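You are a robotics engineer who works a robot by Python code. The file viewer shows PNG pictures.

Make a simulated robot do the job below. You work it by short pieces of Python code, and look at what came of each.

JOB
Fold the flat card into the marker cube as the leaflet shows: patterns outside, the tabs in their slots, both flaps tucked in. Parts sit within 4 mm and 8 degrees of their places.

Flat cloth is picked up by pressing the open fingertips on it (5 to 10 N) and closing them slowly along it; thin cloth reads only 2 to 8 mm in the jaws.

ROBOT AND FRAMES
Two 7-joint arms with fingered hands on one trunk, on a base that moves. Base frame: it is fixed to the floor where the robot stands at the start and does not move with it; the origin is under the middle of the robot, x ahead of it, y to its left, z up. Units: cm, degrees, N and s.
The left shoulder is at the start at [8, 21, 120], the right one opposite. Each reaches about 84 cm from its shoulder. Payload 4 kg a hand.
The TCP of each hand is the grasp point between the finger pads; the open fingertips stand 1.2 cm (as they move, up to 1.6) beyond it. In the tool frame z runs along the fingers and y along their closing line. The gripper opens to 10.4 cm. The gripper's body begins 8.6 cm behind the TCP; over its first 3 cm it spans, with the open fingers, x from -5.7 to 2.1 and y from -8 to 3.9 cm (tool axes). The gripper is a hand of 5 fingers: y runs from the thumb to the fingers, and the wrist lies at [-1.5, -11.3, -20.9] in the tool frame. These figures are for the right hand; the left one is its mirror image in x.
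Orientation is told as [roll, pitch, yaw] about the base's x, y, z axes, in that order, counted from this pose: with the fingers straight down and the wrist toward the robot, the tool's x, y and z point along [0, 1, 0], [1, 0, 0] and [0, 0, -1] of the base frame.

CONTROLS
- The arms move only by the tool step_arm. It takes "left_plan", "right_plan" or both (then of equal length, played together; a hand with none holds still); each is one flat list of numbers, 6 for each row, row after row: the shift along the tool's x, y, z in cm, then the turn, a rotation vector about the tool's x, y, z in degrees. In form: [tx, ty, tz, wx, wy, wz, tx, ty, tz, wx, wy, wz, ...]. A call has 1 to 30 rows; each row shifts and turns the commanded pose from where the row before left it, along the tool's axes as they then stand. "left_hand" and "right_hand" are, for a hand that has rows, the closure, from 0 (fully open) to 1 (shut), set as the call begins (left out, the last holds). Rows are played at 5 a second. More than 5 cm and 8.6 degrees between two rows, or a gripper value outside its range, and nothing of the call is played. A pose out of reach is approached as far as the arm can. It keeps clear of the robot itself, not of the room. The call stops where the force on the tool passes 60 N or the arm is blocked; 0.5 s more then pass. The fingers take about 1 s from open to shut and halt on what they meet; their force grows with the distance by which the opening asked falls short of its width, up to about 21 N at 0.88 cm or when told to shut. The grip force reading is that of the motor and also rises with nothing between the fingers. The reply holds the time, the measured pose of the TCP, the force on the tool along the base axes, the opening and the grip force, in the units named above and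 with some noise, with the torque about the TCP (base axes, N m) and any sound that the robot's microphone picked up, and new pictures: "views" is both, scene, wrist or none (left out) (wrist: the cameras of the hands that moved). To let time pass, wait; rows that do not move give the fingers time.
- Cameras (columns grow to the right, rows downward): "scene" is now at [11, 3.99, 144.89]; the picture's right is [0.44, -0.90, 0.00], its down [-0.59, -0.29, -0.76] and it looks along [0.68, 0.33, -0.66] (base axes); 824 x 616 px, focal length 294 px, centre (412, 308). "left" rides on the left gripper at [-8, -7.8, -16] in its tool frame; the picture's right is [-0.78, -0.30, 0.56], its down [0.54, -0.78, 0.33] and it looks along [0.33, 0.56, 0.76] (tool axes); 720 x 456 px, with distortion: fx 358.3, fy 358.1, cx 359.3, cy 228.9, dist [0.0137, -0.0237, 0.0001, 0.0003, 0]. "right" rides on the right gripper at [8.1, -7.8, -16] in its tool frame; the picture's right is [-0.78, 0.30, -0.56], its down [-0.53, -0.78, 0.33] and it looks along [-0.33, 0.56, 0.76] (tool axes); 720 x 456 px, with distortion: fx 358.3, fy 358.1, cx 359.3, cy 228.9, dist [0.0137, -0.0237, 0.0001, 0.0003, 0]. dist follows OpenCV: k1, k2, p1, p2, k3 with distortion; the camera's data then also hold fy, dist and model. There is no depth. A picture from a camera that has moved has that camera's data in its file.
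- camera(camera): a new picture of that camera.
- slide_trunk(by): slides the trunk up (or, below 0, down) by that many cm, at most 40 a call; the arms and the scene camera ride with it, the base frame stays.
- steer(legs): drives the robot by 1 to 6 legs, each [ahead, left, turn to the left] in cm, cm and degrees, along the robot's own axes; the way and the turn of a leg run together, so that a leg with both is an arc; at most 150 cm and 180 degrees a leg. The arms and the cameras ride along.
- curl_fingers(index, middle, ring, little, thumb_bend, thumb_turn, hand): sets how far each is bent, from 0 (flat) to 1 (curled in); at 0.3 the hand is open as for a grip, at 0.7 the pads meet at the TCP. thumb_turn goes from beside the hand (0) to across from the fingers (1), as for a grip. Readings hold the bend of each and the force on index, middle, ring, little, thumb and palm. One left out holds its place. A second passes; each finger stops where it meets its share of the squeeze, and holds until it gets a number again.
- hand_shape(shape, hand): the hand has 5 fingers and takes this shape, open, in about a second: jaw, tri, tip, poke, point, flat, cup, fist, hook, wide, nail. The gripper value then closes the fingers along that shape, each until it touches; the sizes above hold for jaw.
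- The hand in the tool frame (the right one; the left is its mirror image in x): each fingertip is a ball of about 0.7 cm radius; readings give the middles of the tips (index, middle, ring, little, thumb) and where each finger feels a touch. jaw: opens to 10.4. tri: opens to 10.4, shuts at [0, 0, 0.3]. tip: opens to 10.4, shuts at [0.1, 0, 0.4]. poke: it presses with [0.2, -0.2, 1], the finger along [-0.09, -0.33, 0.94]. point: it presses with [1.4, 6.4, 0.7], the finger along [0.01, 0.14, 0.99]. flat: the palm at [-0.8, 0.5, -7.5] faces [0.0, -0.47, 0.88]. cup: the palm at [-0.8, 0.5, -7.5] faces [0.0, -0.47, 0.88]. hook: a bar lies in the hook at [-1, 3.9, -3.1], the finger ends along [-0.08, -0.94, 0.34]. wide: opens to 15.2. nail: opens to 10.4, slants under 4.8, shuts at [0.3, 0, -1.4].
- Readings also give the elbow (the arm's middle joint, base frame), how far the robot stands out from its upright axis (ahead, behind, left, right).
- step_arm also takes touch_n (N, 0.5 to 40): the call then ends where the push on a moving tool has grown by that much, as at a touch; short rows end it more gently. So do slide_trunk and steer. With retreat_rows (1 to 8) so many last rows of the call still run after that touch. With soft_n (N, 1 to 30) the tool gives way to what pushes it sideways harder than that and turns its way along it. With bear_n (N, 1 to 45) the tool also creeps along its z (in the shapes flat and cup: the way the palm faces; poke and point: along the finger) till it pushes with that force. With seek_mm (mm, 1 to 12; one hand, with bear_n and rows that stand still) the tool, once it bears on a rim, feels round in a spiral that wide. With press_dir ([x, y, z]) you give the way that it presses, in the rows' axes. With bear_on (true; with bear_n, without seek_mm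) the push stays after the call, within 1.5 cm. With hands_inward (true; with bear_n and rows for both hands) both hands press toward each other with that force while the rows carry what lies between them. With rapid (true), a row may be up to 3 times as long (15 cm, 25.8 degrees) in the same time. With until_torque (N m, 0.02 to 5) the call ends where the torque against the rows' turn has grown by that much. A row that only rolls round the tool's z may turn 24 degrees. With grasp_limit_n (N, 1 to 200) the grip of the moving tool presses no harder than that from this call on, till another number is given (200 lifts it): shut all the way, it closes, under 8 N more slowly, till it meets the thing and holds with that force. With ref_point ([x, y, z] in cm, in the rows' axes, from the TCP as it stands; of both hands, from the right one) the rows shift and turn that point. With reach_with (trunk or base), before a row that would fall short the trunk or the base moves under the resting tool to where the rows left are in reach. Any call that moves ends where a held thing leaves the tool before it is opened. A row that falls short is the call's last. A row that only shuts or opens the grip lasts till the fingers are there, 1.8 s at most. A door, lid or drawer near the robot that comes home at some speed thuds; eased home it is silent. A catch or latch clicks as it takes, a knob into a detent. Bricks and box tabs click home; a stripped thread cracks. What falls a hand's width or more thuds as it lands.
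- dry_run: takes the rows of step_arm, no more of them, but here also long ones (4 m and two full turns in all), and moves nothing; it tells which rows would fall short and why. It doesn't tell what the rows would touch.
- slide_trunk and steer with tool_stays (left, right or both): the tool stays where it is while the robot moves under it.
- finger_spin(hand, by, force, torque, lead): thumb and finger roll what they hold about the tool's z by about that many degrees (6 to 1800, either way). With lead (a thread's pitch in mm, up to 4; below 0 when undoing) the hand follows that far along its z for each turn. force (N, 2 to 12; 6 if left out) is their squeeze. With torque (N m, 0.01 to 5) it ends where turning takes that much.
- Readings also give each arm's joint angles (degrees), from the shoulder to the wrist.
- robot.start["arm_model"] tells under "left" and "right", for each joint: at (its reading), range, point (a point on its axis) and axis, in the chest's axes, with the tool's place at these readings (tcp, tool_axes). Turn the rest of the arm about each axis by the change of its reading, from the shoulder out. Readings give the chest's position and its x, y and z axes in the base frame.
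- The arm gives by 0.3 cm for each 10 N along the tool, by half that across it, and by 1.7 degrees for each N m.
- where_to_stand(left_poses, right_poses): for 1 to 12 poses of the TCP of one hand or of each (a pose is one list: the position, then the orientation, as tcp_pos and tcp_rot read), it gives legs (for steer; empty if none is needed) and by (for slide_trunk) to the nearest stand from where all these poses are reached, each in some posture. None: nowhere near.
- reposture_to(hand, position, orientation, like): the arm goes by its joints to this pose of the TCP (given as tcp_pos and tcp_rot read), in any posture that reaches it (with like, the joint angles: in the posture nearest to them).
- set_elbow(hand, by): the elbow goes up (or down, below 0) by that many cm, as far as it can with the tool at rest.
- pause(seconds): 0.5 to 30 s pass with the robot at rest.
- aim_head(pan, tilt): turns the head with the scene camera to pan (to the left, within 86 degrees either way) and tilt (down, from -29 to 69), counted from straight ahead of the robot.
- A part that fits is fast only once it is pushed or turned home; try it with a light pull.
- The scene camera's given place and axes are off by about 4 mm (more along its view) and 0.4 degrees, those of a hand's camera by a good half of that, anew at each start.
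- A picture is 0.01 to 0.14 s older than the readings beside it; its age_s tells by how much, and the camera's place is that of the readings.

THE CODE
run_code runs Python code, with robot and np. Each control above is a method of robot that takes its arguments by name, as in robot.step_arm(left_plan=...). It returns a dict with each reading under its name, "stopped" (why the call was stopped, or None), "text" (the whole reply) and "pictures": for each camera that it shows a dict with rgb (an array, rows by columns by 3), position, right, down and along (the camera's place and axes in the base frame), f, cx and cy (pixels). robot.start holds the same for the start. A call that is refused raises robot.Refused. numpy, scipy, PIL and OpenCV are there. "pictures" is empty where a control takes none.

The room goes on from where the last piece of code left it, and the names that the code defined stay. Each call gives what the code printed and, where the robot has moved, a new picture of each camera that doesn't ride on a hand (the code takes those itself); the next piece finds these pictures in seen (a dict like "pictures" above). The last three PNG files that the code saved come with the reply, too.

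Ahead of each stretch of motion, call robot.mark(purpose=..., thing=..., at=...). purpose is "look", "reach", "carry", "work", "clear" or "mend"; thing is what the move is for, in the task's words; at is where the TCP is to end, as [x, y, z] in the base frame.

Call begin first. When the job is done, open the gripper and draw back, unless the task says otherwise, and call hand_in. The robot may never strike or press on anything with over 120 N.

Request:
begin()

```text
The code runs in /workdir/runs/start0.
t: 0.0
left_tcp_pos: [41.79, 43.9, 104.11]
left_tcp_rot: [-0.1, 0.1, 0.0]
left_force: [0.7, 0.1, -0.6]
left_ft_torque: [0.0, 0.0, -0.02]
left_finger_gap: 10.33
left_gripper_force: 0.0
left_shape: jaw
left_bend: [0.3, 0.3, 0.3, 0.3, 0.3, 0.97]
left_finger forces: [0.0, 0.0, 0.0, 0.1, 0.1, 0.1]
left_fingertips: [[-0.55, 5.77, 0.25], [1.17, 5.88, 0.29], [2.83, 5.96, 0.0], [4.31, 5.75, -1.87], [0.07, -5.85, 0.22]]
left_joint angles: [59.7, 47.8, -15.2, 105.2, 41.9, -115.4, -15.7]
left_elbow: [17.88, 39.25, 98.62]
right_tcp_pos: [49.45, 0.7, 105.8]
right_tcp_rot: [-0.1, 0.0, 0.0]
right_force: [-1.2, 0.4, -0.4]
right_ft_torque: [-0.02, 0.01, 0.04]
right_finger_gap: 10.34
right_gripper_force: 0.2
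right_shape: jaw
right_bend: [0.3, 0.3, 0.3, 0.3, 0.3, 0.97]
right_finger forces: [0.0, 0.2, 0.2, 0.1, 0.0, 0.1]
right_fingertips: [[0.55, 5.8, 0.28], [-1.11, 6.02, 0.38], [-2.83, 6.0, -0.02], [-4.25, 5.7, -1.88], [0.01, -5.89, 0.19]]
right_joint angles: [-35.3, 51.9, 1.8, 97.7, -23.4, -115.4, 17.2]
right_elbow: [25.89, -7.61, 99.79]
trunk travel left (down, up): [-57.5, 26.5]
robot x, y, heading: [0.11, -0.16, -0.1]
stands out: [57.0, 27.0, 50.1, 29.8]
chest position: [0.27, 0.16, 119.96]
chest axes: [[1.0, 0.0, -0.0023], [0.0, 1.0, -0.0015], [0.0023, 0.0015, 1.0]]
head pan, tilt: [26.2, 40.8]
at 0 s; pictures: scene
```

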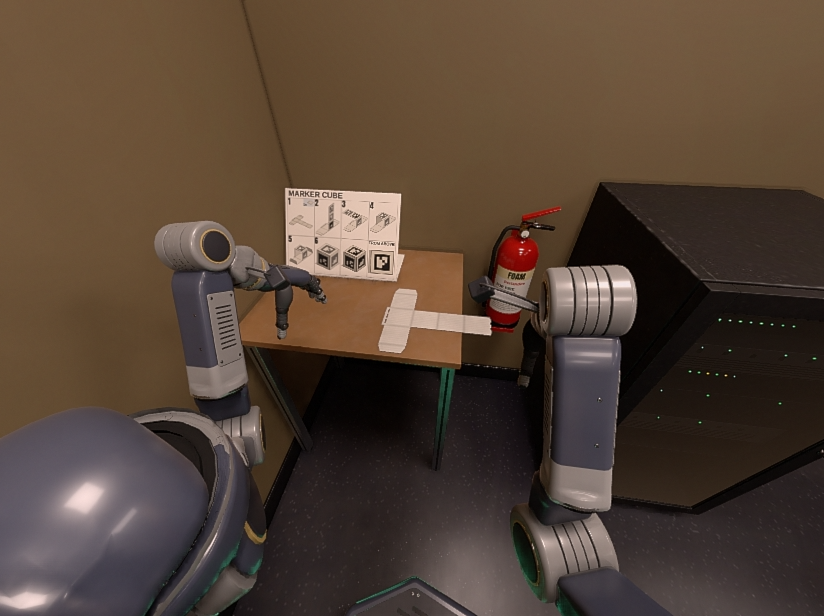

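```python
from PIL import Image
import cv2
print(robot.start.keys())
print(robot.start['arm_model'])
P={}
for c in ['scene','left','right']:
    r=robot.camera(camera=c)
    p=r['pictures'][c]
    P[c]=p
    print(c,{k:v for k,v in p.items() if k!='rgb'})
Image.fromarray(P['left']['rgb']).save('l.png')
Image.fromarray(P['right']['rgb']).save('r.png')
Image.fromarray(P['scene']['rgb'][170:380,270:520]).resize((1250,1050),Image.BICUBIC).save('s.png')
```

```text
dict_keys(['stopped', 'text', 't', 'left_tcp_pos', 'left_tcp_rot', 'left_force', 'left_ft_torque', 'left_finger_gap', 'left_gripper_force', 'left_shape', 'left_bend', 'left_finger forces', 'left_fingertips', 'left_joint angles', 'left_elbow', 'right_tcp_pos', 'right_tcp_rot', 'right_force', 'right_ft_torque', 'right_finger_gap', 'right_gripper_force', 'right_shape', 'right_bend', 'right_finger forces', 'right_fingertips', 'right_joint angles', 'right_elbow', 'trunk travel left (down, up)', 'robot x, y, heading', 'stands out', 'chest position', 'chest axes', 'head pan, tilt', 'pictures', 'arm_model'])
{'left': {'at': [59.71, 47.81, -15.17, 105.2, 41.94, -115.39, -15.74], 'range': [[-107.0, 107.0], [-66.0, 124.0], [-147.0, 147.0], [2.0, 147.0], [-164.0, 164.0], [-115.0, 115.0], [-172.0, 172.0]], 'point': [[7.7, 20.81, 7.06], [7.72, 20.82, 0.06], [11.1, 26.58, -5.97], [17.88, 39.19, -21.47], [21.02, 40.07, -12.22], [29.87, 45.04, 5.48], [34.1, 45.04, -0.1]], 'axis': [[-0.0023, -0.0015, 1.0], [0.8635, -0.5044, 0.0013], [-0.3753, -0.6408, 0.6698], [0.7452, -0.6383, -0.1931], [-0.4335, -0.2437, -0.8676], [0.2156, -0.9628, 0.1627], [-0.6046, -0.0008, 0.7965]], 'slides': [False, False, False, False, False, False, False], 'tcp': [41.29, 43.56, -15.41], 'tool_axes': [[0.0004, 1.0, 0.0013], [1.0, -0.0004, 0.0035], [0.0035, 0.0013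, -1.0]]}, 'right': {'at': [-35.31, 51.93, 1.79, 97.66, -23.39, -115.35, 17.17], 'range': [[-107.0, 107.0], [-66.0, 124.0], [-147.0, 147.0], [2.0, 147.0], [-164.0, 164.0], [-115.0, 115.0], [-172.0, 172.0]], 'point': [[7.7, -21.19, 7.0], [7.72, -21.18, 0.0], [13.51, -17.08, -5.53], [26.0, -8.16, -20.01], [28.7, -6.6, -10.72], [37.44, -1.18, 6.9], [41.68, -1.18, 1.32]], 'axis': [[0.0023, 0.0015, -1.0], [0.578, -0.8161, 0.0001], [0.6439, 0.4559, -0.6144], [0.562, -0.8268, -0.0246], [0.4288, 0.2658, 0.8634], [0.235, -0.9557, 0.1775], [0.6047, 0.0008, -0.7964]], 'slides': [False, False, False, False, False, False, False], 'tcp': [48.87, 0.34, -13.98], 'tool_axes': [[0.0001, 1.0, 0.0011], [1.0, -0.0001, 0.0036], [0.0036, 0.0011, -1.0]]}}
scene {'position': array([ 11.  ,   3.99, 144.89]), 'right': array([ 4.413e-01, -8.973e-01,  3.000e-04]), 'down': array([-0.5883, -0.2896, -0.755 ]), 'along': array([ 0.6776,  0.333 , -0.6557]), 'f': 293.5, 'cx': 412.0, 'cy': 308.0, 'age_s': 0.128}
left {'position': array([ 33.98,  35.73, 120.39]), 'right': array([-0.2957, -0.7774, -0.5551]), 'down': array([-0.7771,  0.5338, -0.3335]), 'along': array([ 0.5555,  0.3327, -0.762 ]), 'f': 358.3, 'cx': 359.3, 'cy': 228.9, 'fy': 358.1, 'dist': array([ 0.0137, -0.0237,  0.0001,  0.0003,  0.    ]), 'model': 'radial', 'age_s': 0.118}
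right {'position': array([ 41.45,   8.9 , 121.83]), 'right': array([ 0.2964, -0.7751,  0.5579]), 'down': array([-0.7771, -0.5354, -0.3308]), 'along': array([ 0.5551, -0.3356, -0.7611]), 'f': 358.3, 'cx': 359.3, 'cy': 228.9, 'fy': 358.1, 'dist': array([ 0.0137, -0.0237,  0.0001,  0.0003,  0.    ]), 'model': 'radial', 'age_s': 0.115}
at 0 s; pictures: l.png, r.png, s.png
```

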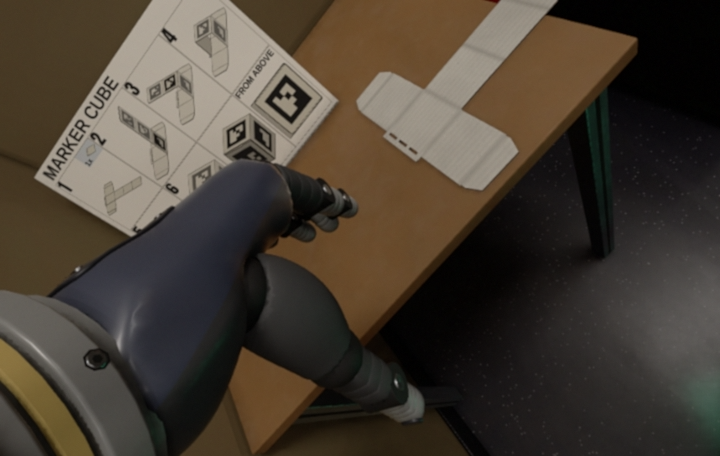

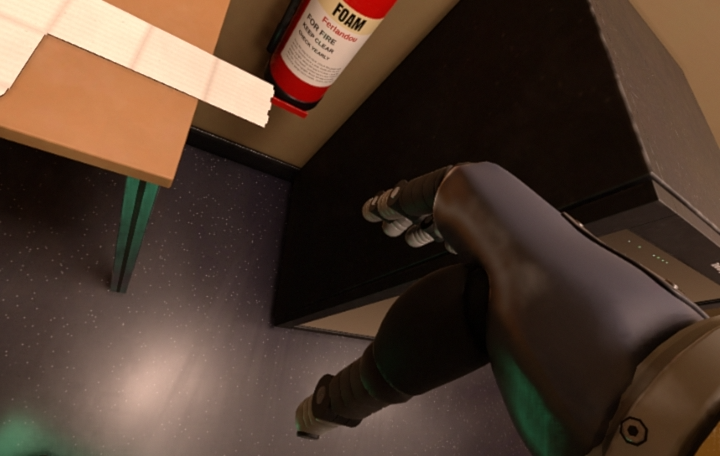

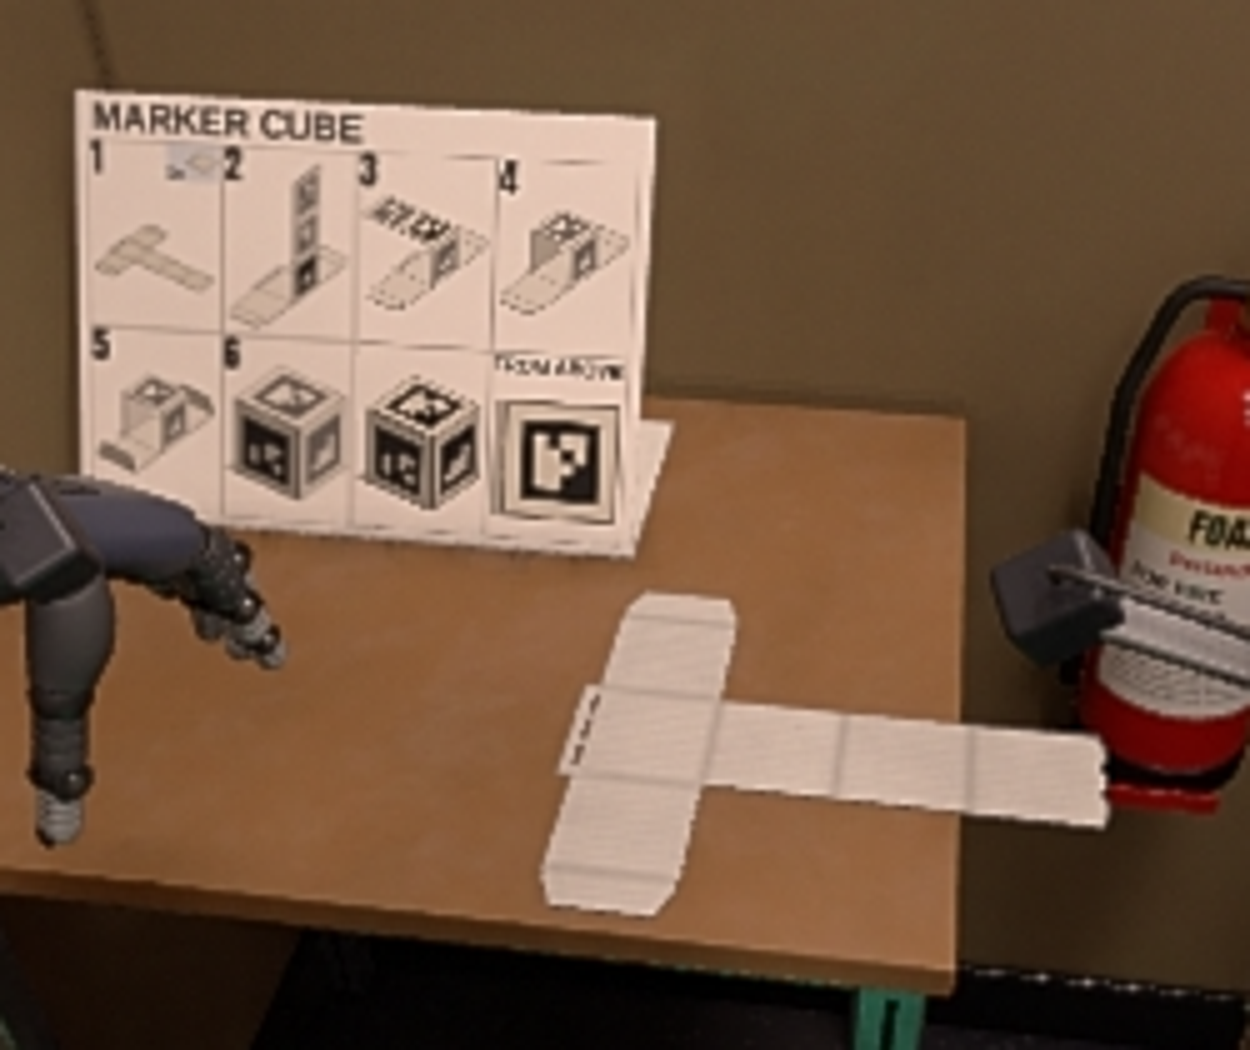

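```python
def grab(c,n=6):
    ims=[];ps=[]
    for i in range(n):
        p=robot.camera(camera=c)['pictures'][c]
        ims.append(p['rgb'].astype(np.float32)); ps.append(p)
    q=dict(ps[-1]); q['rgb']=np.clip(np.mean(ims,0),0,255).astype(np.uint8)
    for k in ['position','right','down','along']:
        q[k]=np.mean([np.array(p[k]) for p in ps],0)
    return q
def crop(p,x0,y0,x1,y1,s,name,gain=None,grid=True):
    im=p['rgb'][y0:y1,x0:x1]
    im=cv2.resize(im,None,fx=s,fy=s,interpolation=cv2.INTER_CUBIC)
    if gain: im=np.clip(im.astype(float)*gain,0,255).astype(np.uint8)
    im=im.copy()
    if grid:
        st=10 if s>=5 else 20 if s>=2.5 else 50
        for x in range((x0//st+1)*st,x1,st):
            X=int((x-x0+.5)*s); cv2.line(im,(X,0),(X,8),(0,255,255),1); cv2.putText(im,str(x),(X-12,20),0,0.38,(0,255,255),1)
        for y in range((y0//st+1)*st,y1,st):
            Y=int((y-y0+.5)*s); cv2.line(im,(0,Y),(8,Y),(0,255,255),1); cv2.putText(im,str(y),(10,Y+4),0,0.38,(0,255,255),1)
    Image.fromarray(im).save(name)
for c in ['scene','left','right']:
    P[c]=grab(c,10)
P0=dict(P)
crop(P['left'],20,0,350,240,4,'a.png',1.6)
crop(P['left'],340,0,650,200,4,'b.png',1.5)
crop(P['right'],0,0,300,200,4,'c.png',1.0)
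```

```text
at 0 s; pictures: a.png, b.png, c.png
```

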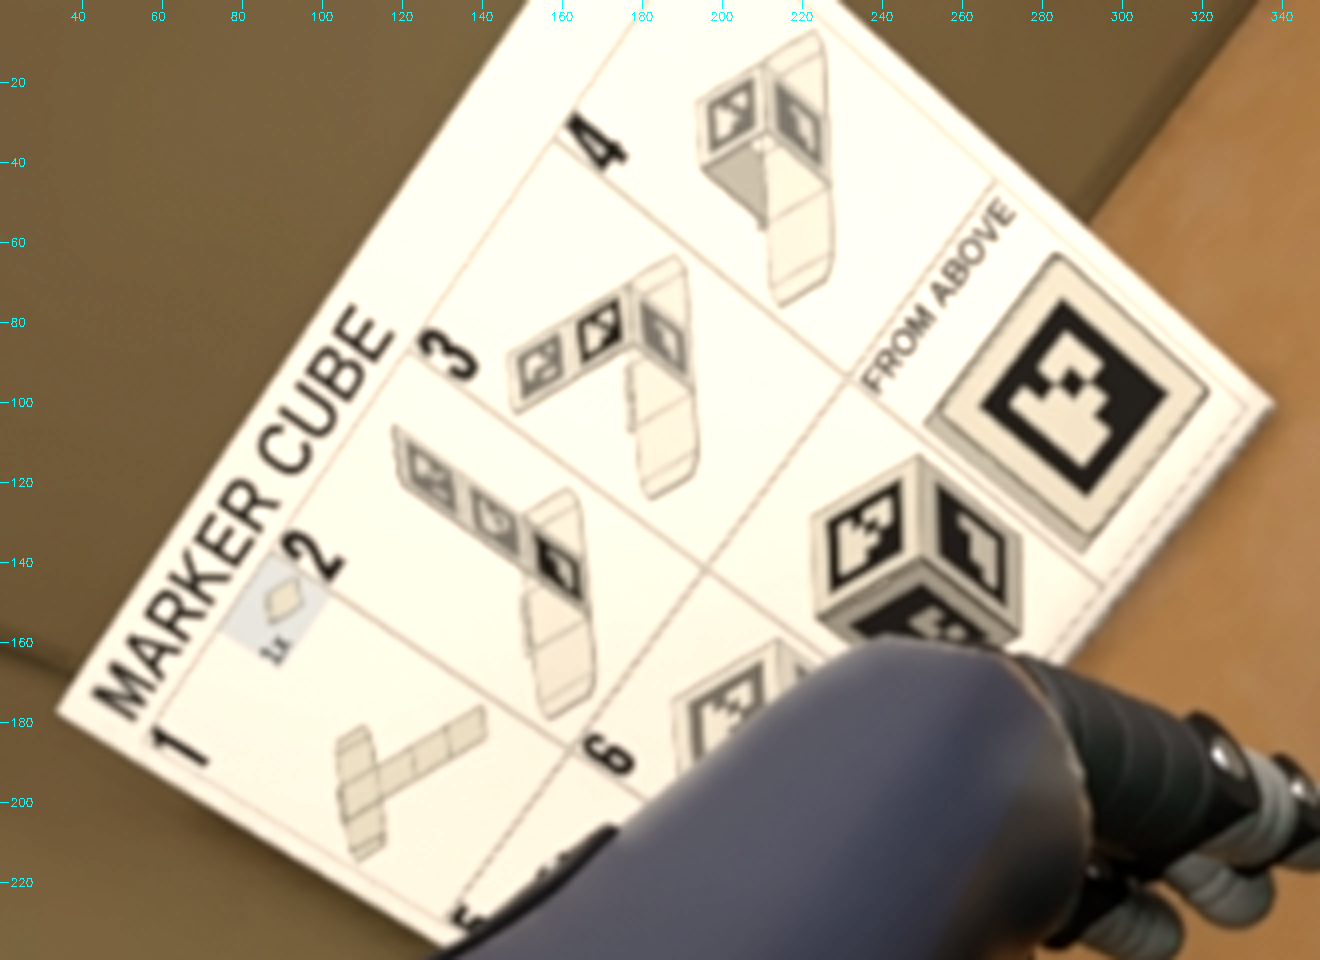

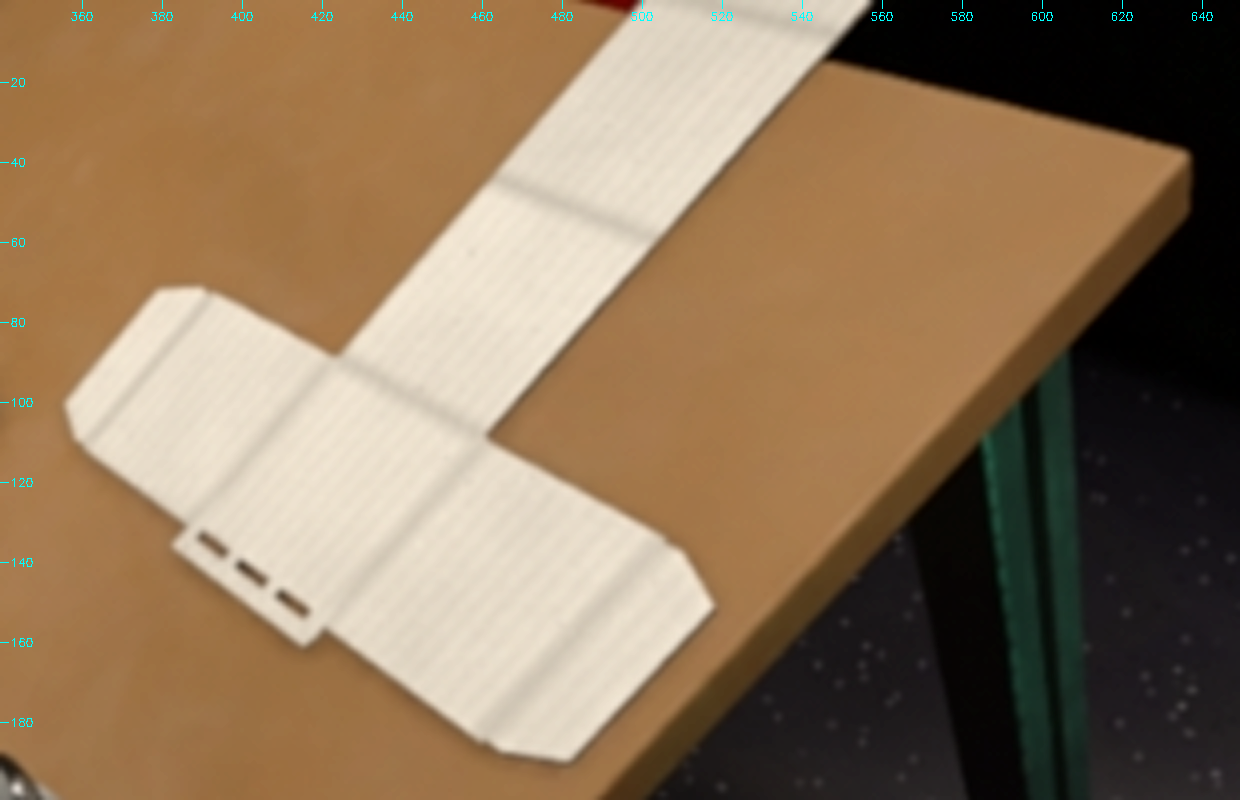

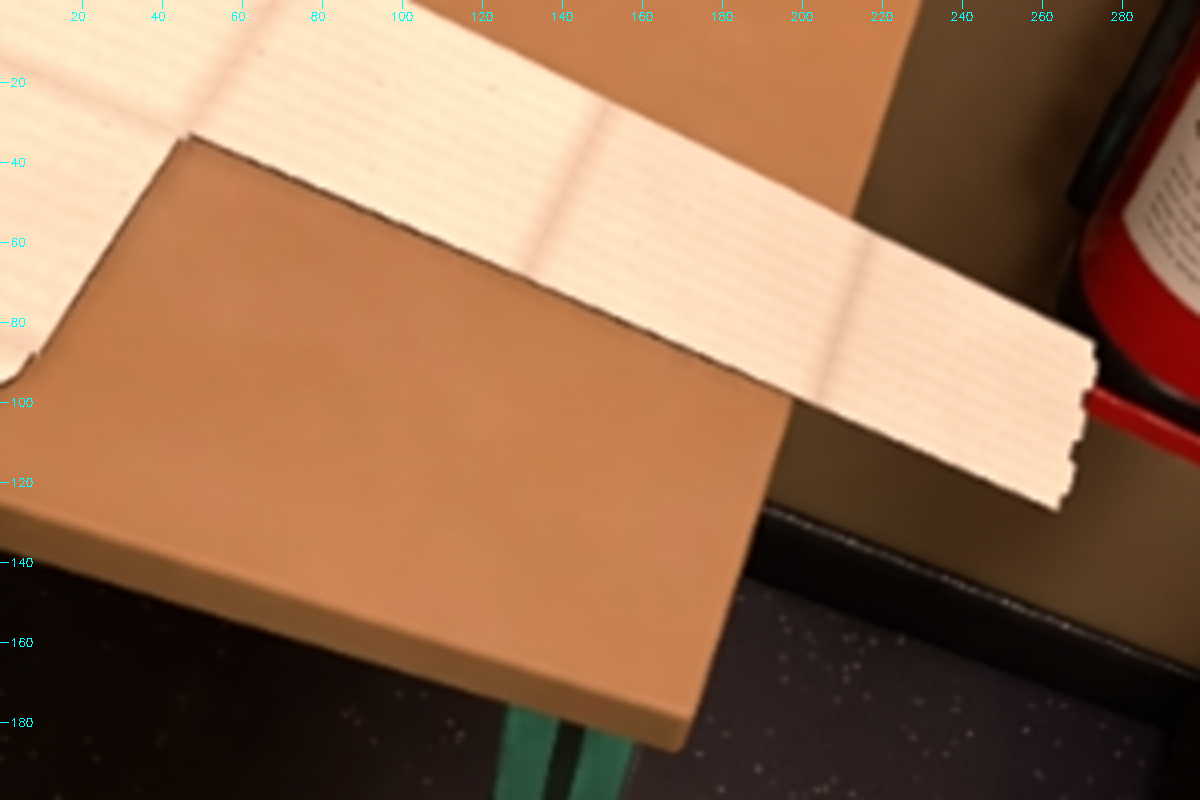

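```python
def ray(p,u,v):
    if 'dist' in p:
        K=np.array([[p['f'],0,p['cx']],[0,p['fy'],p['cy']],[0,0,1]])
        x,y=cv2.undistortPoints(np.array([[[u,v]]],float),K,np.array(p['dist']))[0,0]
    else:
        x=(u-p['cx'])/p['f'];y=(v-p['cy'])/p['f']
    d=x*np.array(p['right'])+y*np.array(p['down'])+np.array(p['along'])
    return np.array(p['position']),d/np.linalg.norm(d)
def proj(p,X):
    X=np.atleast_2d(X)-np.array(p['position'])
    z=X@np.array(p['along']); x=X@np.array(p['right'])/z; y=X@np.array(p['down'])/z
    if 'dist' in p:
        k1,k2,p1,p2,k3=p['dist']; r2=x*x+y*y; r2=np.minimum(r2,2.5); c=1+k1*r2+k2*r2*r2
        x,y=x*c+2*p1*x*y+p2*(r2+2*x*x), y*c+p1*(r2+2*y*y)+2*p2*x*y
    return np.stack([p['cx']+p['f']*x,p['cy']+p.get('fy',p['f'])*y],-1)
def tri(*obs):
    A=np.zeros((3,3));b=np.zeros(3);rs=[]
    for p,u,v in obs:
        o,d=ray(p,u,v);M=np.eye(3)-np.outer(d,d);A+=M;b+=M@o;rs.append((o,M))
    X=np.linalg.solve(A,b)
    return X.round(2),[round(float(np.linalg.norm(M@(X-o))),2) for o,M in rs]
def onz(p,u,v,z):
    o,d=ray(p,u,v);return o+d*(z-o[2])/d[2]
L,R,S=P['left'],P['right'],P['scene']
print(tri((L,461,108.5),(R,46,33.5)))
print(tri((L,637,37.5),(R,172.5,178.5),(S,461,363)))
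print(tri((L,503,58.5),(R,130.5,67.5)))
print(tri((L,462.5,44),(R,151.5,25)))
print(tri((L,545,14.5),(R,197.5,99)))
print(tri((L,506,134),(R,9,88)))
crop(S,275,180,410,290,9,'a.png',1.0,grid=False)
crop(S,360,275,505,375,9,'b.png',1.0)
```

```text
(array([67.91, 32.6 , 82.78]), [0.15, 0.15])
(array([61.95, 14.43, 81.73]), [0.26, 0.23, 0.25])
(array([70.49, 25.16, 82.79]), [0.15, 0.15])
(array([77.76, 27.36, 82.58]), [0.11, 0.11])
(array([72.84, 18.19, 82.15]), [0.13, 0.13])
(array([60.5 , 30.43, 82.77]), [0.19, 0.19])
at 0 s; pictures: a.png, b.png
```

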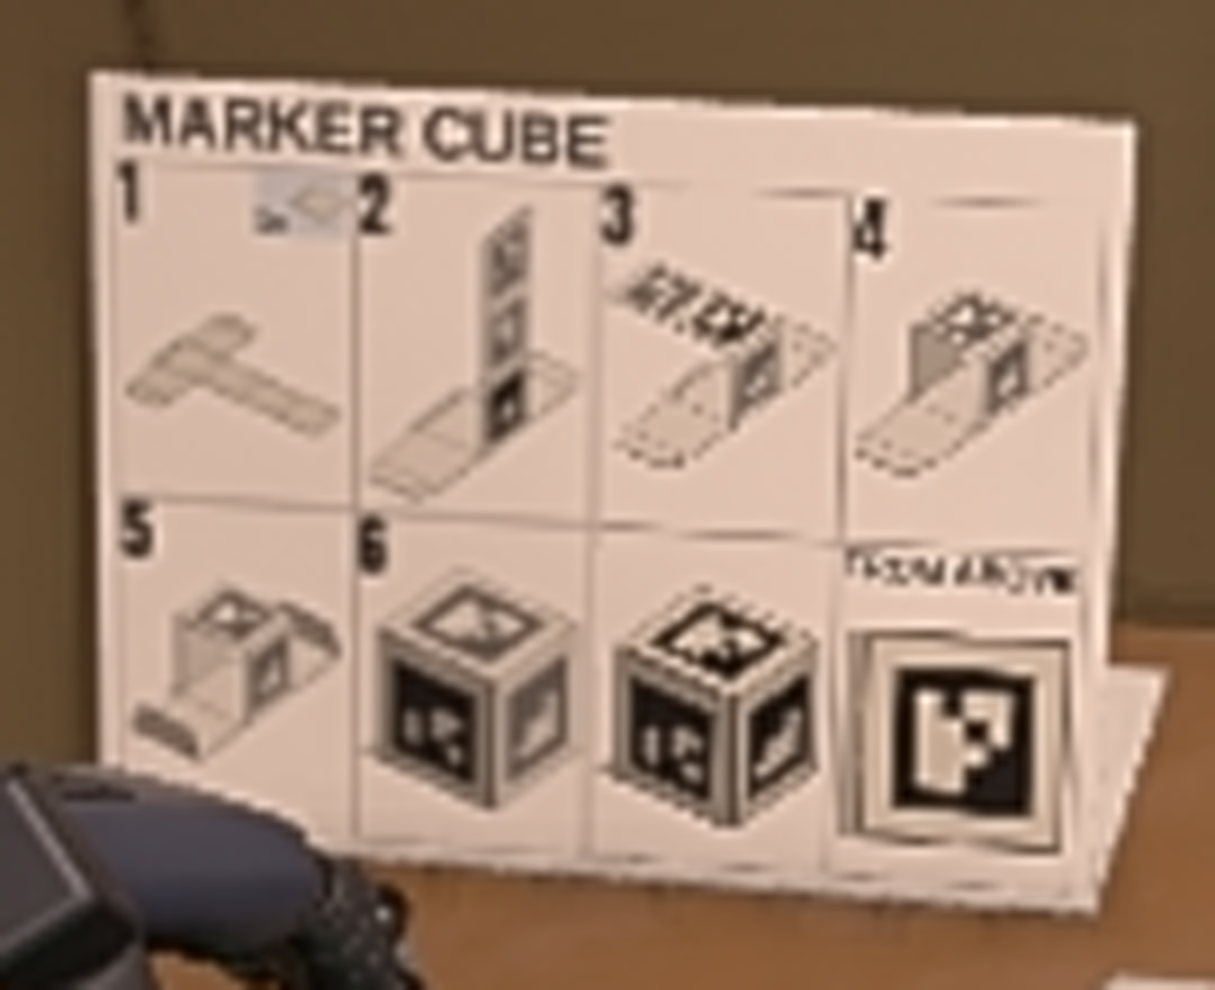

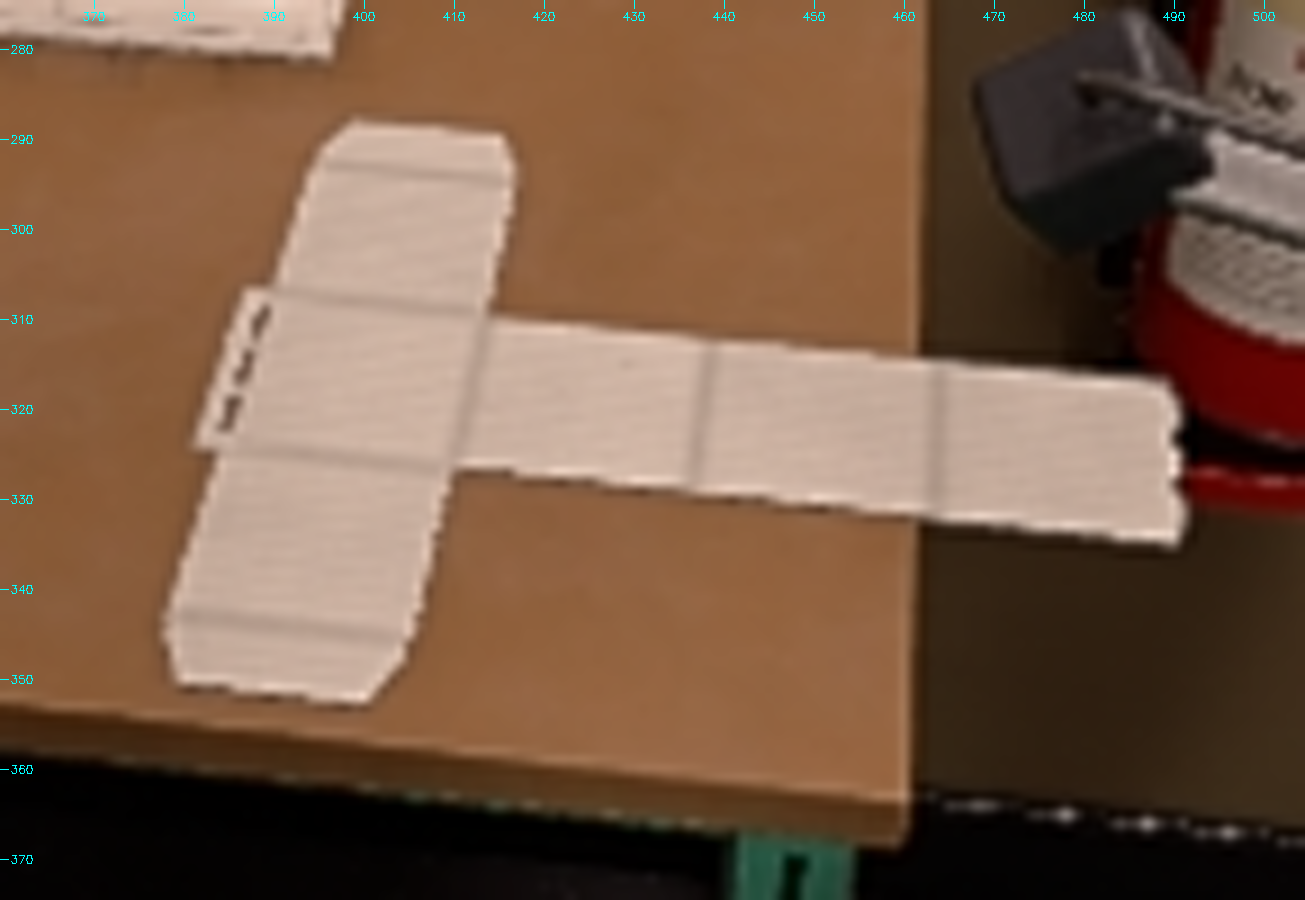

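```python
def rect(p,O,ex,ey,xr,yr,s,gain=1.0,grid=2):
    # image: right=ex, up=ey
    xs=np.arange(xr[0],xr[1],1/s); ys=np.arange(yr[1],yr[0],-1/s)
    X,Y=np.meshgrid(xs,ys)
    W=np.array(O)+X[...,None]*np.array(ex)+Y[...,None]*np.array(ey)
    uv=proj(p,W.reshape(-1,3)).reshape(X.shape+(2,)).astype(np.float32)
    im=cv2.remap(p['rgb'],uv[...,0],uv[...,1],cv2.INTER_CUBIC)
    im=np.clip(im.astype(float)*gain,0,255).astype(np.uint8)
    if grid:
        for x in np.arange(np.ceil(xr[0]/grid)*grid,xr[1],grid):
            c=int(round((x-xr[0])*s)); cv2.putText(im,'%g'%x,(c-8,12),0,0.4,(0,255,255),1)
            for y in np.arange(np.ceil(yr[0]/grid)*grid,yr[1],grid):
                r=int(round((yr[1]-y)*s)); cv2.drawMarker(im,(c,r),(0,120,255),cv2.MARKER_CROSS,5,1)
        for y in np.arange(np.ceil(yr[0]/grid)*grid,yr[1],grid):
            r=int(round((yr[1]-y)*s)); cv2.putText(im,'%g'%y,(2,r+4),0,0.4,(0,255,255),1)
    return im
def sv(im,n): Image.fromarray(im).save(n)
for nm,pts in [('L',[(461,108.5),(503,58.5),(424,88.5),(462.5,44),(421,157),(387,131),(637,37.5),(545,14.5)])]:
    for u,v in pts: print(onz(L,u,v,82.5).round(2))
print('S')
for u,v in [(410,326.5),(437,329),(414,309.8),(438.6,312.3),(383.5,324.5),(390,306.7),(461,363),(463.5,332),(464,314.7),(490,335),(489,316.7),(360,352.7),(463,253),(242,341)]:
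    print(onz(S,u,v,82.3).round(2))
ang=np.radians(19.5)
ey=np.array([np.cos(ang),np.sin(ang),0]); ex=np.array([np.sin(ang),-np.cos(ang),0])
O=np.array([70.3,37.8,82.5])
sv(rect(L,O,ex,ey,(-10,32),(-18,18),28,1.4),'a.png')
sv(rect(R,O,ex,ey,(-10,32),(-18,18),28,0.95),'b.png')
sv(rect(S,O,ex,ey,(-10,32),(-18,18),28,1.1),'c.png')
```

```text
[68.36 32.6  82.5 ]
[70.98 25.09 82.5 ]
[75.75 34.88 82.5 ]
[78.   27.35 82.5 ]
[65.64 40.13 82.5 ]
[73.52 42.47 82.5 ]
[61.71 14.81 82.5 ]
[72.66 18.34 82.5 ]
S
[67.74 32.55 82.3 ]
[70.36 24.79 82.3 ]
[75.17 34.81 82.3 ]
[77.56 27.22 82.3 ]
[64.94 40.19 82.3 ]
[73.09 42.51 82.3 ]
[61.33 14.11 82.3 ]
[72.68 17.24 82.3 ]
[80.05 19.56 82.3 ]
[74.94  9.85 82.3 ]
[82.63 12.21 82.3 ]
[52.4  40.36 82.3 ]
[116.24  32.15  82.3 ]
[41.07 73.29 82.3 ]
at 0 s; pictures: a.png, b.png, c.png
```

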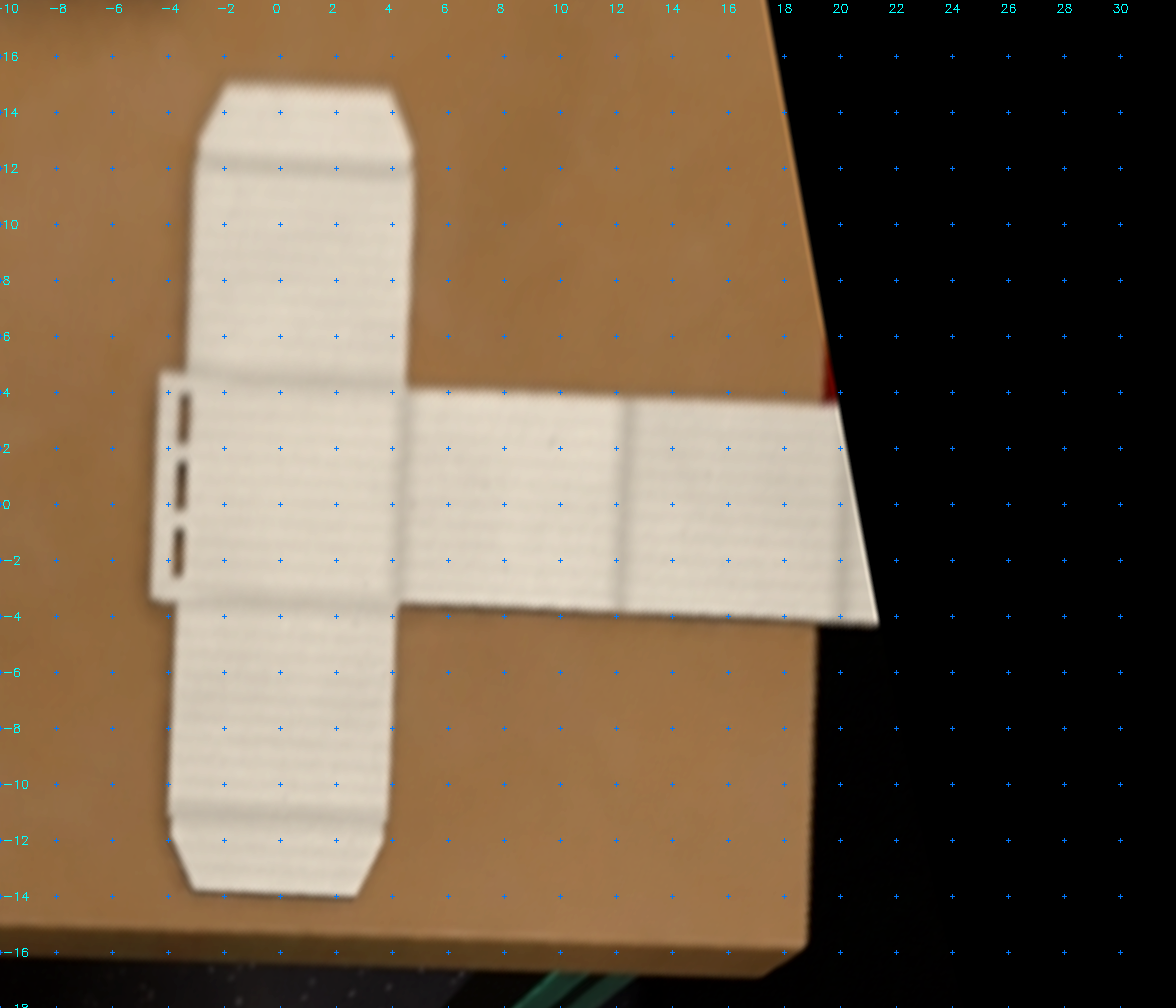

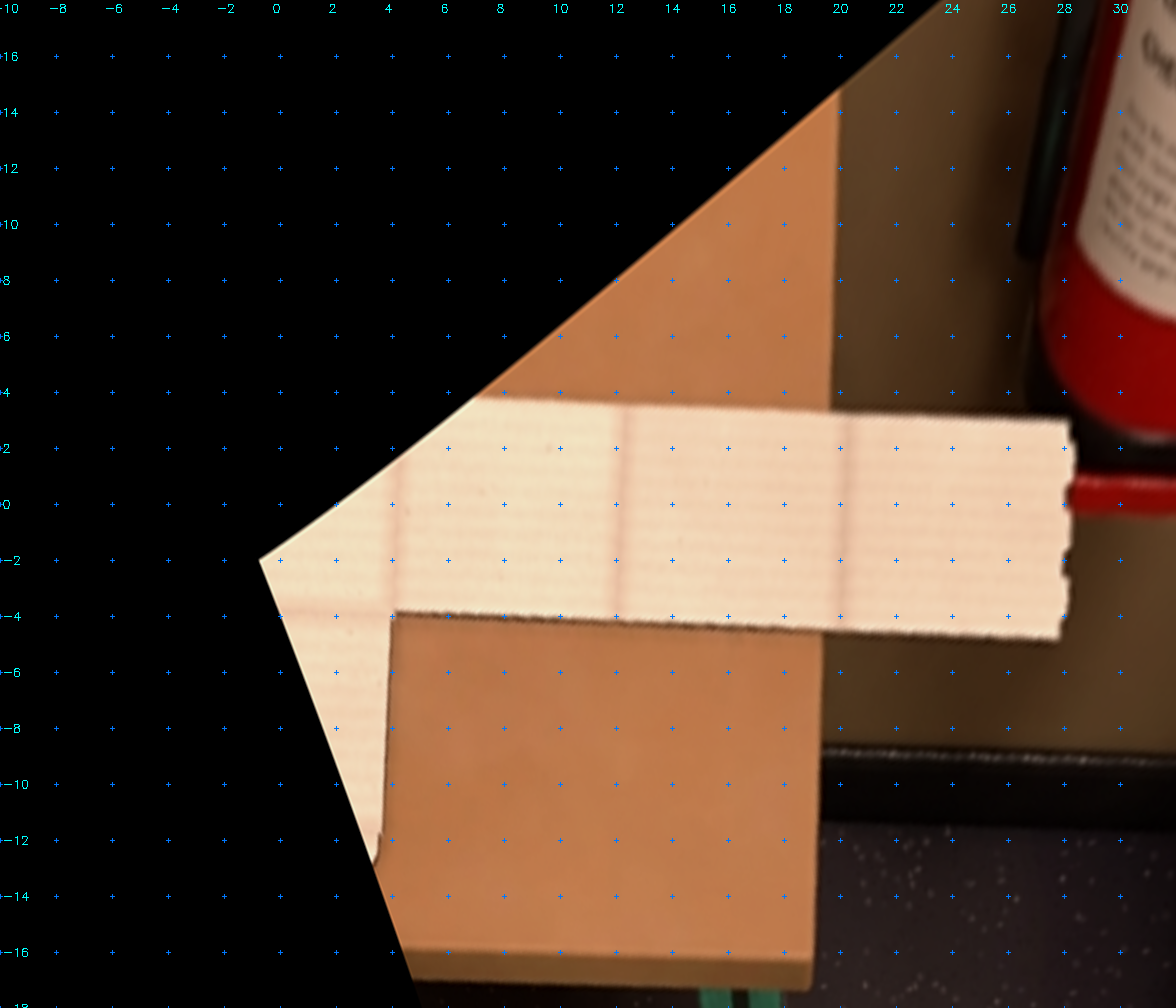

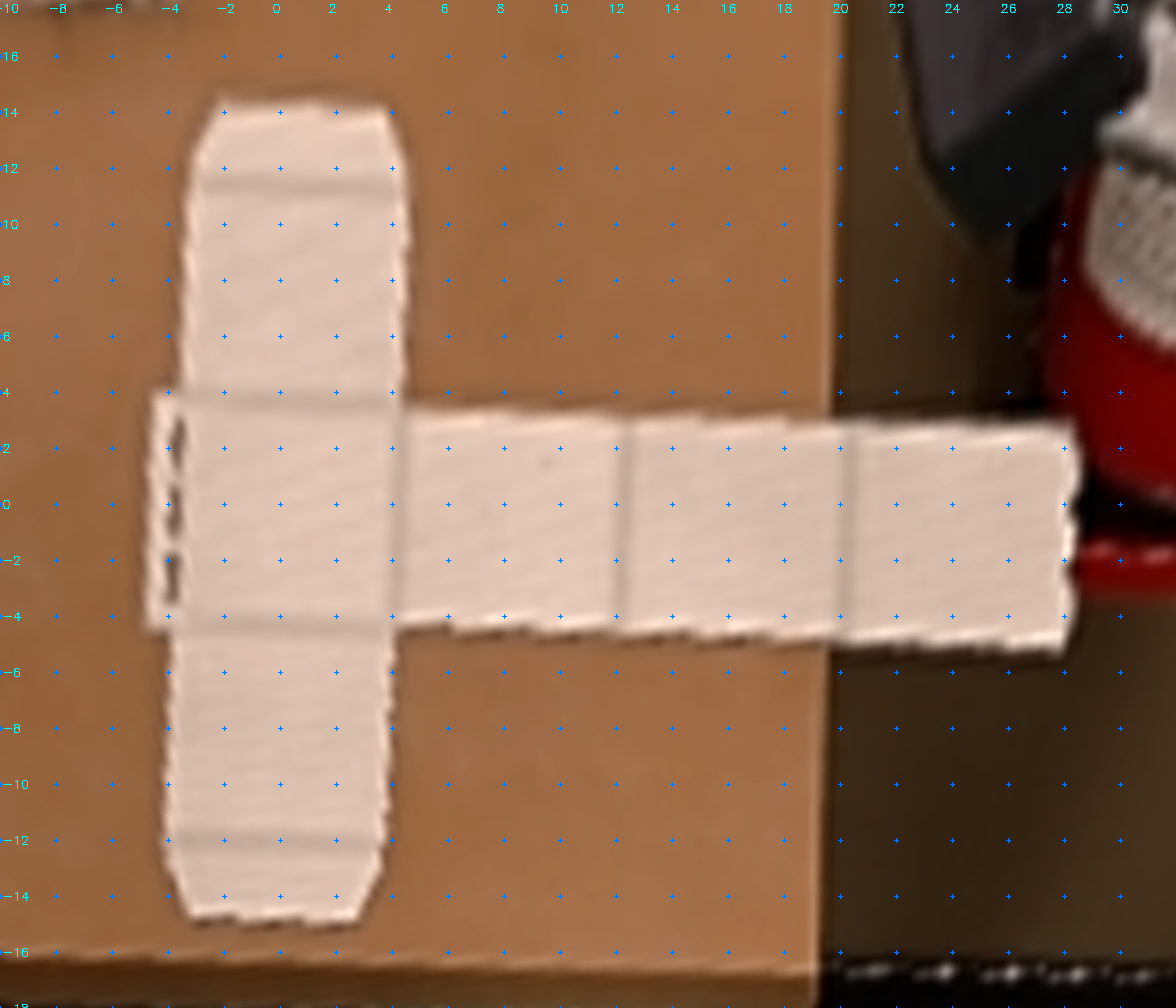

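```python
import time
ang=np.radians(17.7)
ey=np.array([np.cos(ang),np.sin(ang),0]); ex=np.array([np.sin(ang),-np.cos(ang),0]); ez=np.array([0,0,1.])
O=np.array([70.6,37.55,82.3])
def toC(p): 
    d=np.array(p)-O; return np.array([d@ex,d@ey,d[2]])
im=np.clip((S['rgb']/255.)**0.55*255,0,255).astype(np.uint8)
q=dict(S);q['rgb']=im
crop(q,200,150,824,616,2,'a.png')
for nm,(u,v) in dict(wl1=(337,372),wl2=(250,580),wb1=(470,377),wb2=(515,381),rack1=(530,447),rack2=(615,497),rack3=(700,512),rack4=(824,455),leg=(437,468),legl=(307,449)).items():
    print(nm,toC(onz(S,u,v,0)).round(1))
print('rack floor R',toC(onz(R,275,325,0)).round(1),toC(onz(R,293,183,0)).round(1))
print('rack top corner',tri((S,709,283),(R,652,175)),toC(tri((S,709,283),(R,652,175))[0]))
print('leaflet',toC(tri((S,396.5,281),(L,338,101))[0]),toC(tri((S,285,188),(L,33,178))[0]))
for k in ['left_elbow','right_elbow','left_tcp_pos','right_tcp_pos','chest position']: print(k,toC(robot.start[k]).round(1))
```

```text
wl1 [-46.7  33.3 -82.3]
wl2 [-46.8 -60.1 -82.3]
wb1 [ 32.5  41.4 -82.3]
wb2 [ 58.5  42.5 -82.3]
rack1 [ 61.4   4.4 -82.3]
rack2 [ 94.5 -12.3 -82.3]
rack3 [127.6 -12.9 -82.3]
rack4 [199.7  21.2 -82.3]
leg [ 17.4 -11.9 -82.3]
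legl [-45.7 -12.6 -82.3]
rack floor R [ 64.  -14.9 -82.3] [ 62.9  42.7 -82.3]
rack top corner (array([ 78.65, -27.52, 111.17]), [0.32, 0.32]) [ 64.43714873 -12.11450635  28.87      ]
leaflet [-4.50803751 18.10778832  0.28      ] [-45.32349764  30.66130235  26.77      ]
left_elbow [-17.6 -49.7  16.3]
right_elbow [ 29.4 -56.3  17.5]
left_tcp_pos [-14.8 -25.5  21.8]
right_tcp_pos [ 28.7 -31.4  23.5]
chest position [ 14.2 -78.4  37.7]
at 0 s; pictures: a.png
```

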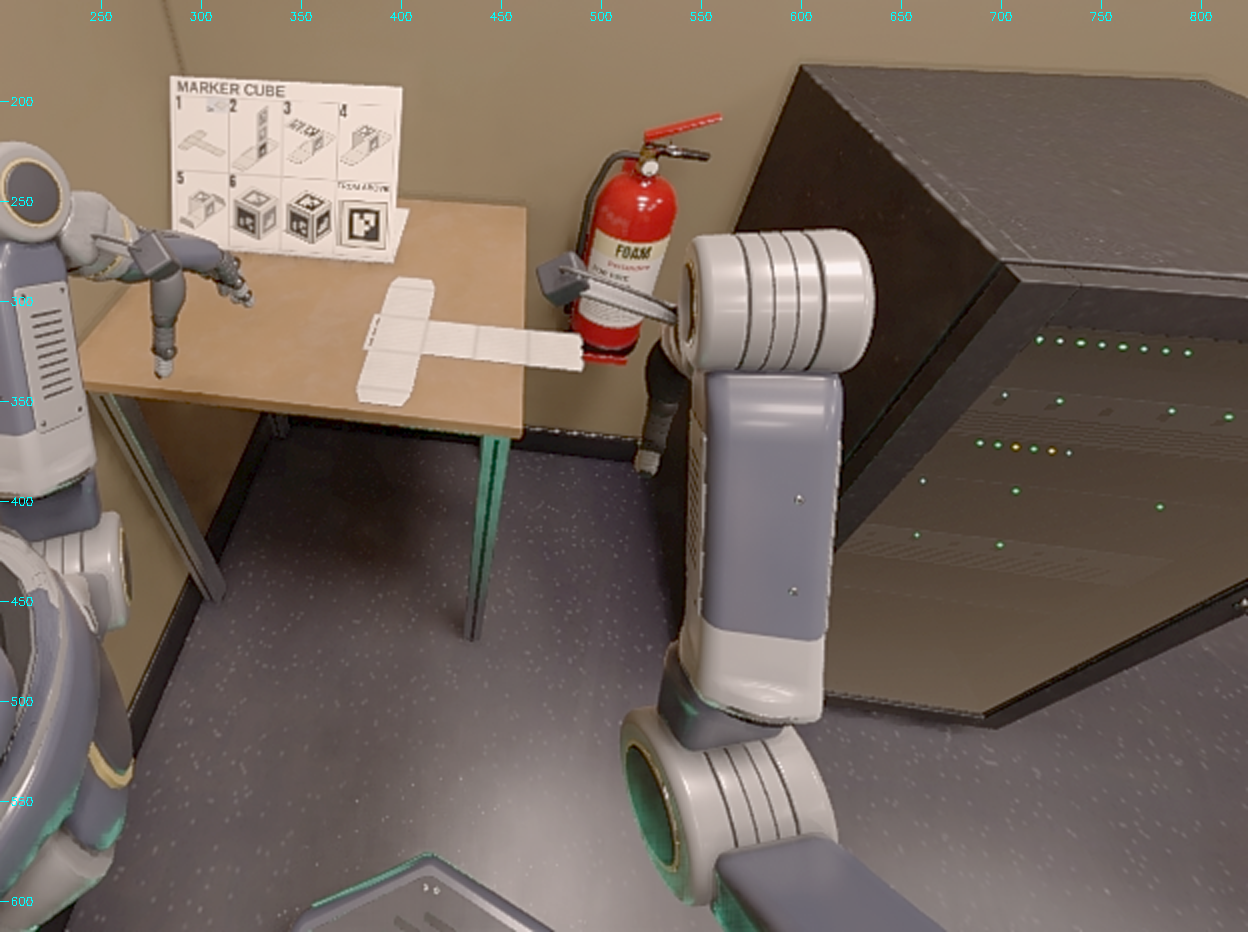

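```python
from scipy.spatial.transform import Rotation as Rot
from scipy.optimize import least_squares
R0=np.array([[0,1,0],[1,0,0],[0,0,-1.]]).T   # columns tool axes
def rpy2R(rpy): return Rot.from_euler('xyz',rpy,degrees=True).as_matrix()@R0
def R2rpy(Rm): return Rot.from_matrix(Rm@R0.T).as_euler('xyz',degrees=True)
AM=robot.start['arm_model']
def rotm(a,t):
    x,y,z=a;c=np.cos(t);s=np.sin(t);C=1-c
    return np.array([[c+x*x*C,x*y*C-z*s,x*z*C+y*s],[y*x*C+z*s,c+y*y*C,y*z*C-x*s],[z*x*C-y*s,z*y*C+x*s,c+z*z*C]])
ARM={}
for h in ['left','right']:
    m=AM[h]; ax=np.array(m['axis']); ax/=np.linalg.norm(ax,axis=1)[:,None]
    ARM[h]=dict(at=np.array(m['at']),rng=np.array(m['range']),pt=np.array(m['point']),ax=ax,tcp=np.array(m['tcp']),R=Rot.from_matrix(np.array(m['tool_axes']).T).as_matrix())
def fk(h,q):
    m=ARM[h];Rr=np.eye(3);t=np.zeros(3);pts=[];axs=[]
    for i in range(7):
        pts.append(Rr@m['pt'][i]+t);axs.append(Rr@m['ax'][i])
        Ri=rotm(m['ax'][i],np.radians(q[i]-m['at'][i]))
        t=t+Rr@(m['pt'][i]-Ri@m['pt'][i]);Rr=Rr@Ri
    return Rr@m['tcp']+t,Rr@m['R'],np.array(pts),np.array(axs)
# right-hand capsule model in tool frame, a = 0 open .. 1 shut
def handcaps(h,a):
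    caps=[]
    op=np.array([[0.6,5.9,0.3],[-1.1,5.9,0.4],[-2.8,6,0],[-4.3,5.7,-1.9]]); sh=np.array([[0.6,0.7,0.4],[-1.1,0.7,0.4],[-2.7,0.8,0],[-4.2,1,-1.2]])
    mcp=np.array([[1.3,2.2,-8.6],[-0.8,2.4,-8.5],[-2.8,2.0,-8.6],[-4.8,1.2,-8.8]])
    for i in range(4):
        tip=op[i]*(1-a)+sh[i]*a
        d=tip-mcp[i]; n=np.array([0,d[2],-d[1]]);n/=np.linalg.norm(n)
        b=0.9+0.6*a
        p1=mcp[i]+0.48*d+b*n; p2=mcp[i]+0.8*d+0.7*b*n
        caps+= [(mcp[i],p1,1.0),(p1,p2,0.9),(p2,tip,0.75)]
    tt=np.array([0,-6,0.2])*(1-a)+np.array([0,-0.8,0.3])*a
    tb=np.array([0.5,-4.3,-11.]); tm=np.array([0.2,-5.4+1.4*a,-5.])
    caps+=[(tb,tm,1.6),(tm,tt,0.95)]
    for x in [0.5,-1.7,-4]:
        caps.append((np.array([x,1.5,-9.]),np.array([x*0.6-0.6,-5,-12.7]),1.9))
    caps.append((np.array([-1.5,-6.3,-14.3]),np.array([-1.5,-8.5,-17.2]),3.8))
    caps.append((np.array([-1.5,-11.3,-20.9]),np.array([-1.5,-11.3,-20.9]),6.0))
    caps.append((np.array([8.6,-8.6,-17.1]),np.array([8.6,-8.6,-17.1]),2.6))
    caps.append((np.array([8.6,-8.6,-17.1]),np.array([1,-8,-17.]),1.0))
    if h=='left':
        M=np.array([-1,1,1]);caps=[(p*M,q*M,r) for p,q,r in caps]
    return caps
def spheres(caps,step=1.0):
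    C=[];Rr=[]
    for p,q,r in caps:
        n=max(1,int(np.ceil(np.linalg.norm(q-p)/step)))
        for t in np.linspace(0,1,n+1): C.append(p+(q-p)*t);Rr.append(r)
    return np.array(C),np.array(Rr)
def overlay(p,items,s=1,box=None,gain=1):
    im=p['rgb']; x0,y0,x1,y1=box or (0,0,im.shape[1],im.shape[0])
    im=cv2.resize(im[y0:y1,x0:x1],None,fx=s,fy=s,interpolation=cv2.INTER_CUBIC)
    im=np.clip((im/255.)**(1/gain)*255,0,255).astype(np.uint8)
    mask=np.zeros(im.shape[:2],np.uint8)
    for C,Rr in items:
        uv=proj(p,C); z=(C-p['position'])@p['along']
        for (u,v),zz,r in zip(uv,z,Rr):
            if zz>r+2: cv2.circle(mask,(int((u-x0+.5)*s),int((v-y0+.5)*s)),int(p['f']*r/zz*s),255,-1)
    cs,_=cv2.findContours(mask,cv2.RETR_LIST,cv2.CHAIN_APPROX_NONE)
    cv2.drawContours(im,cs,-1,(0,255,0),1)
    return im
st=robot.start
its={}
for h in ['left','right']:
    C,Rr=spheres(handcaps(h,0),0.5); its[h]=(C@rpy2R(st[h+'_tcp_rot']).T+np.array(st[h+'_tcp_pos']),Rr)
sv(overlay(S,[its['left']],6,(150,210,350,350),1.5),'a.png')
sv(overlay(L,[its['left']],1.6,None,1.5),'b.png')
sv(overlay(S,[its['right']],6,(450,250,650,400),1.5),'c.png')
```

```text
at 0 s; pictures: a.png, b.png, c.png
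```

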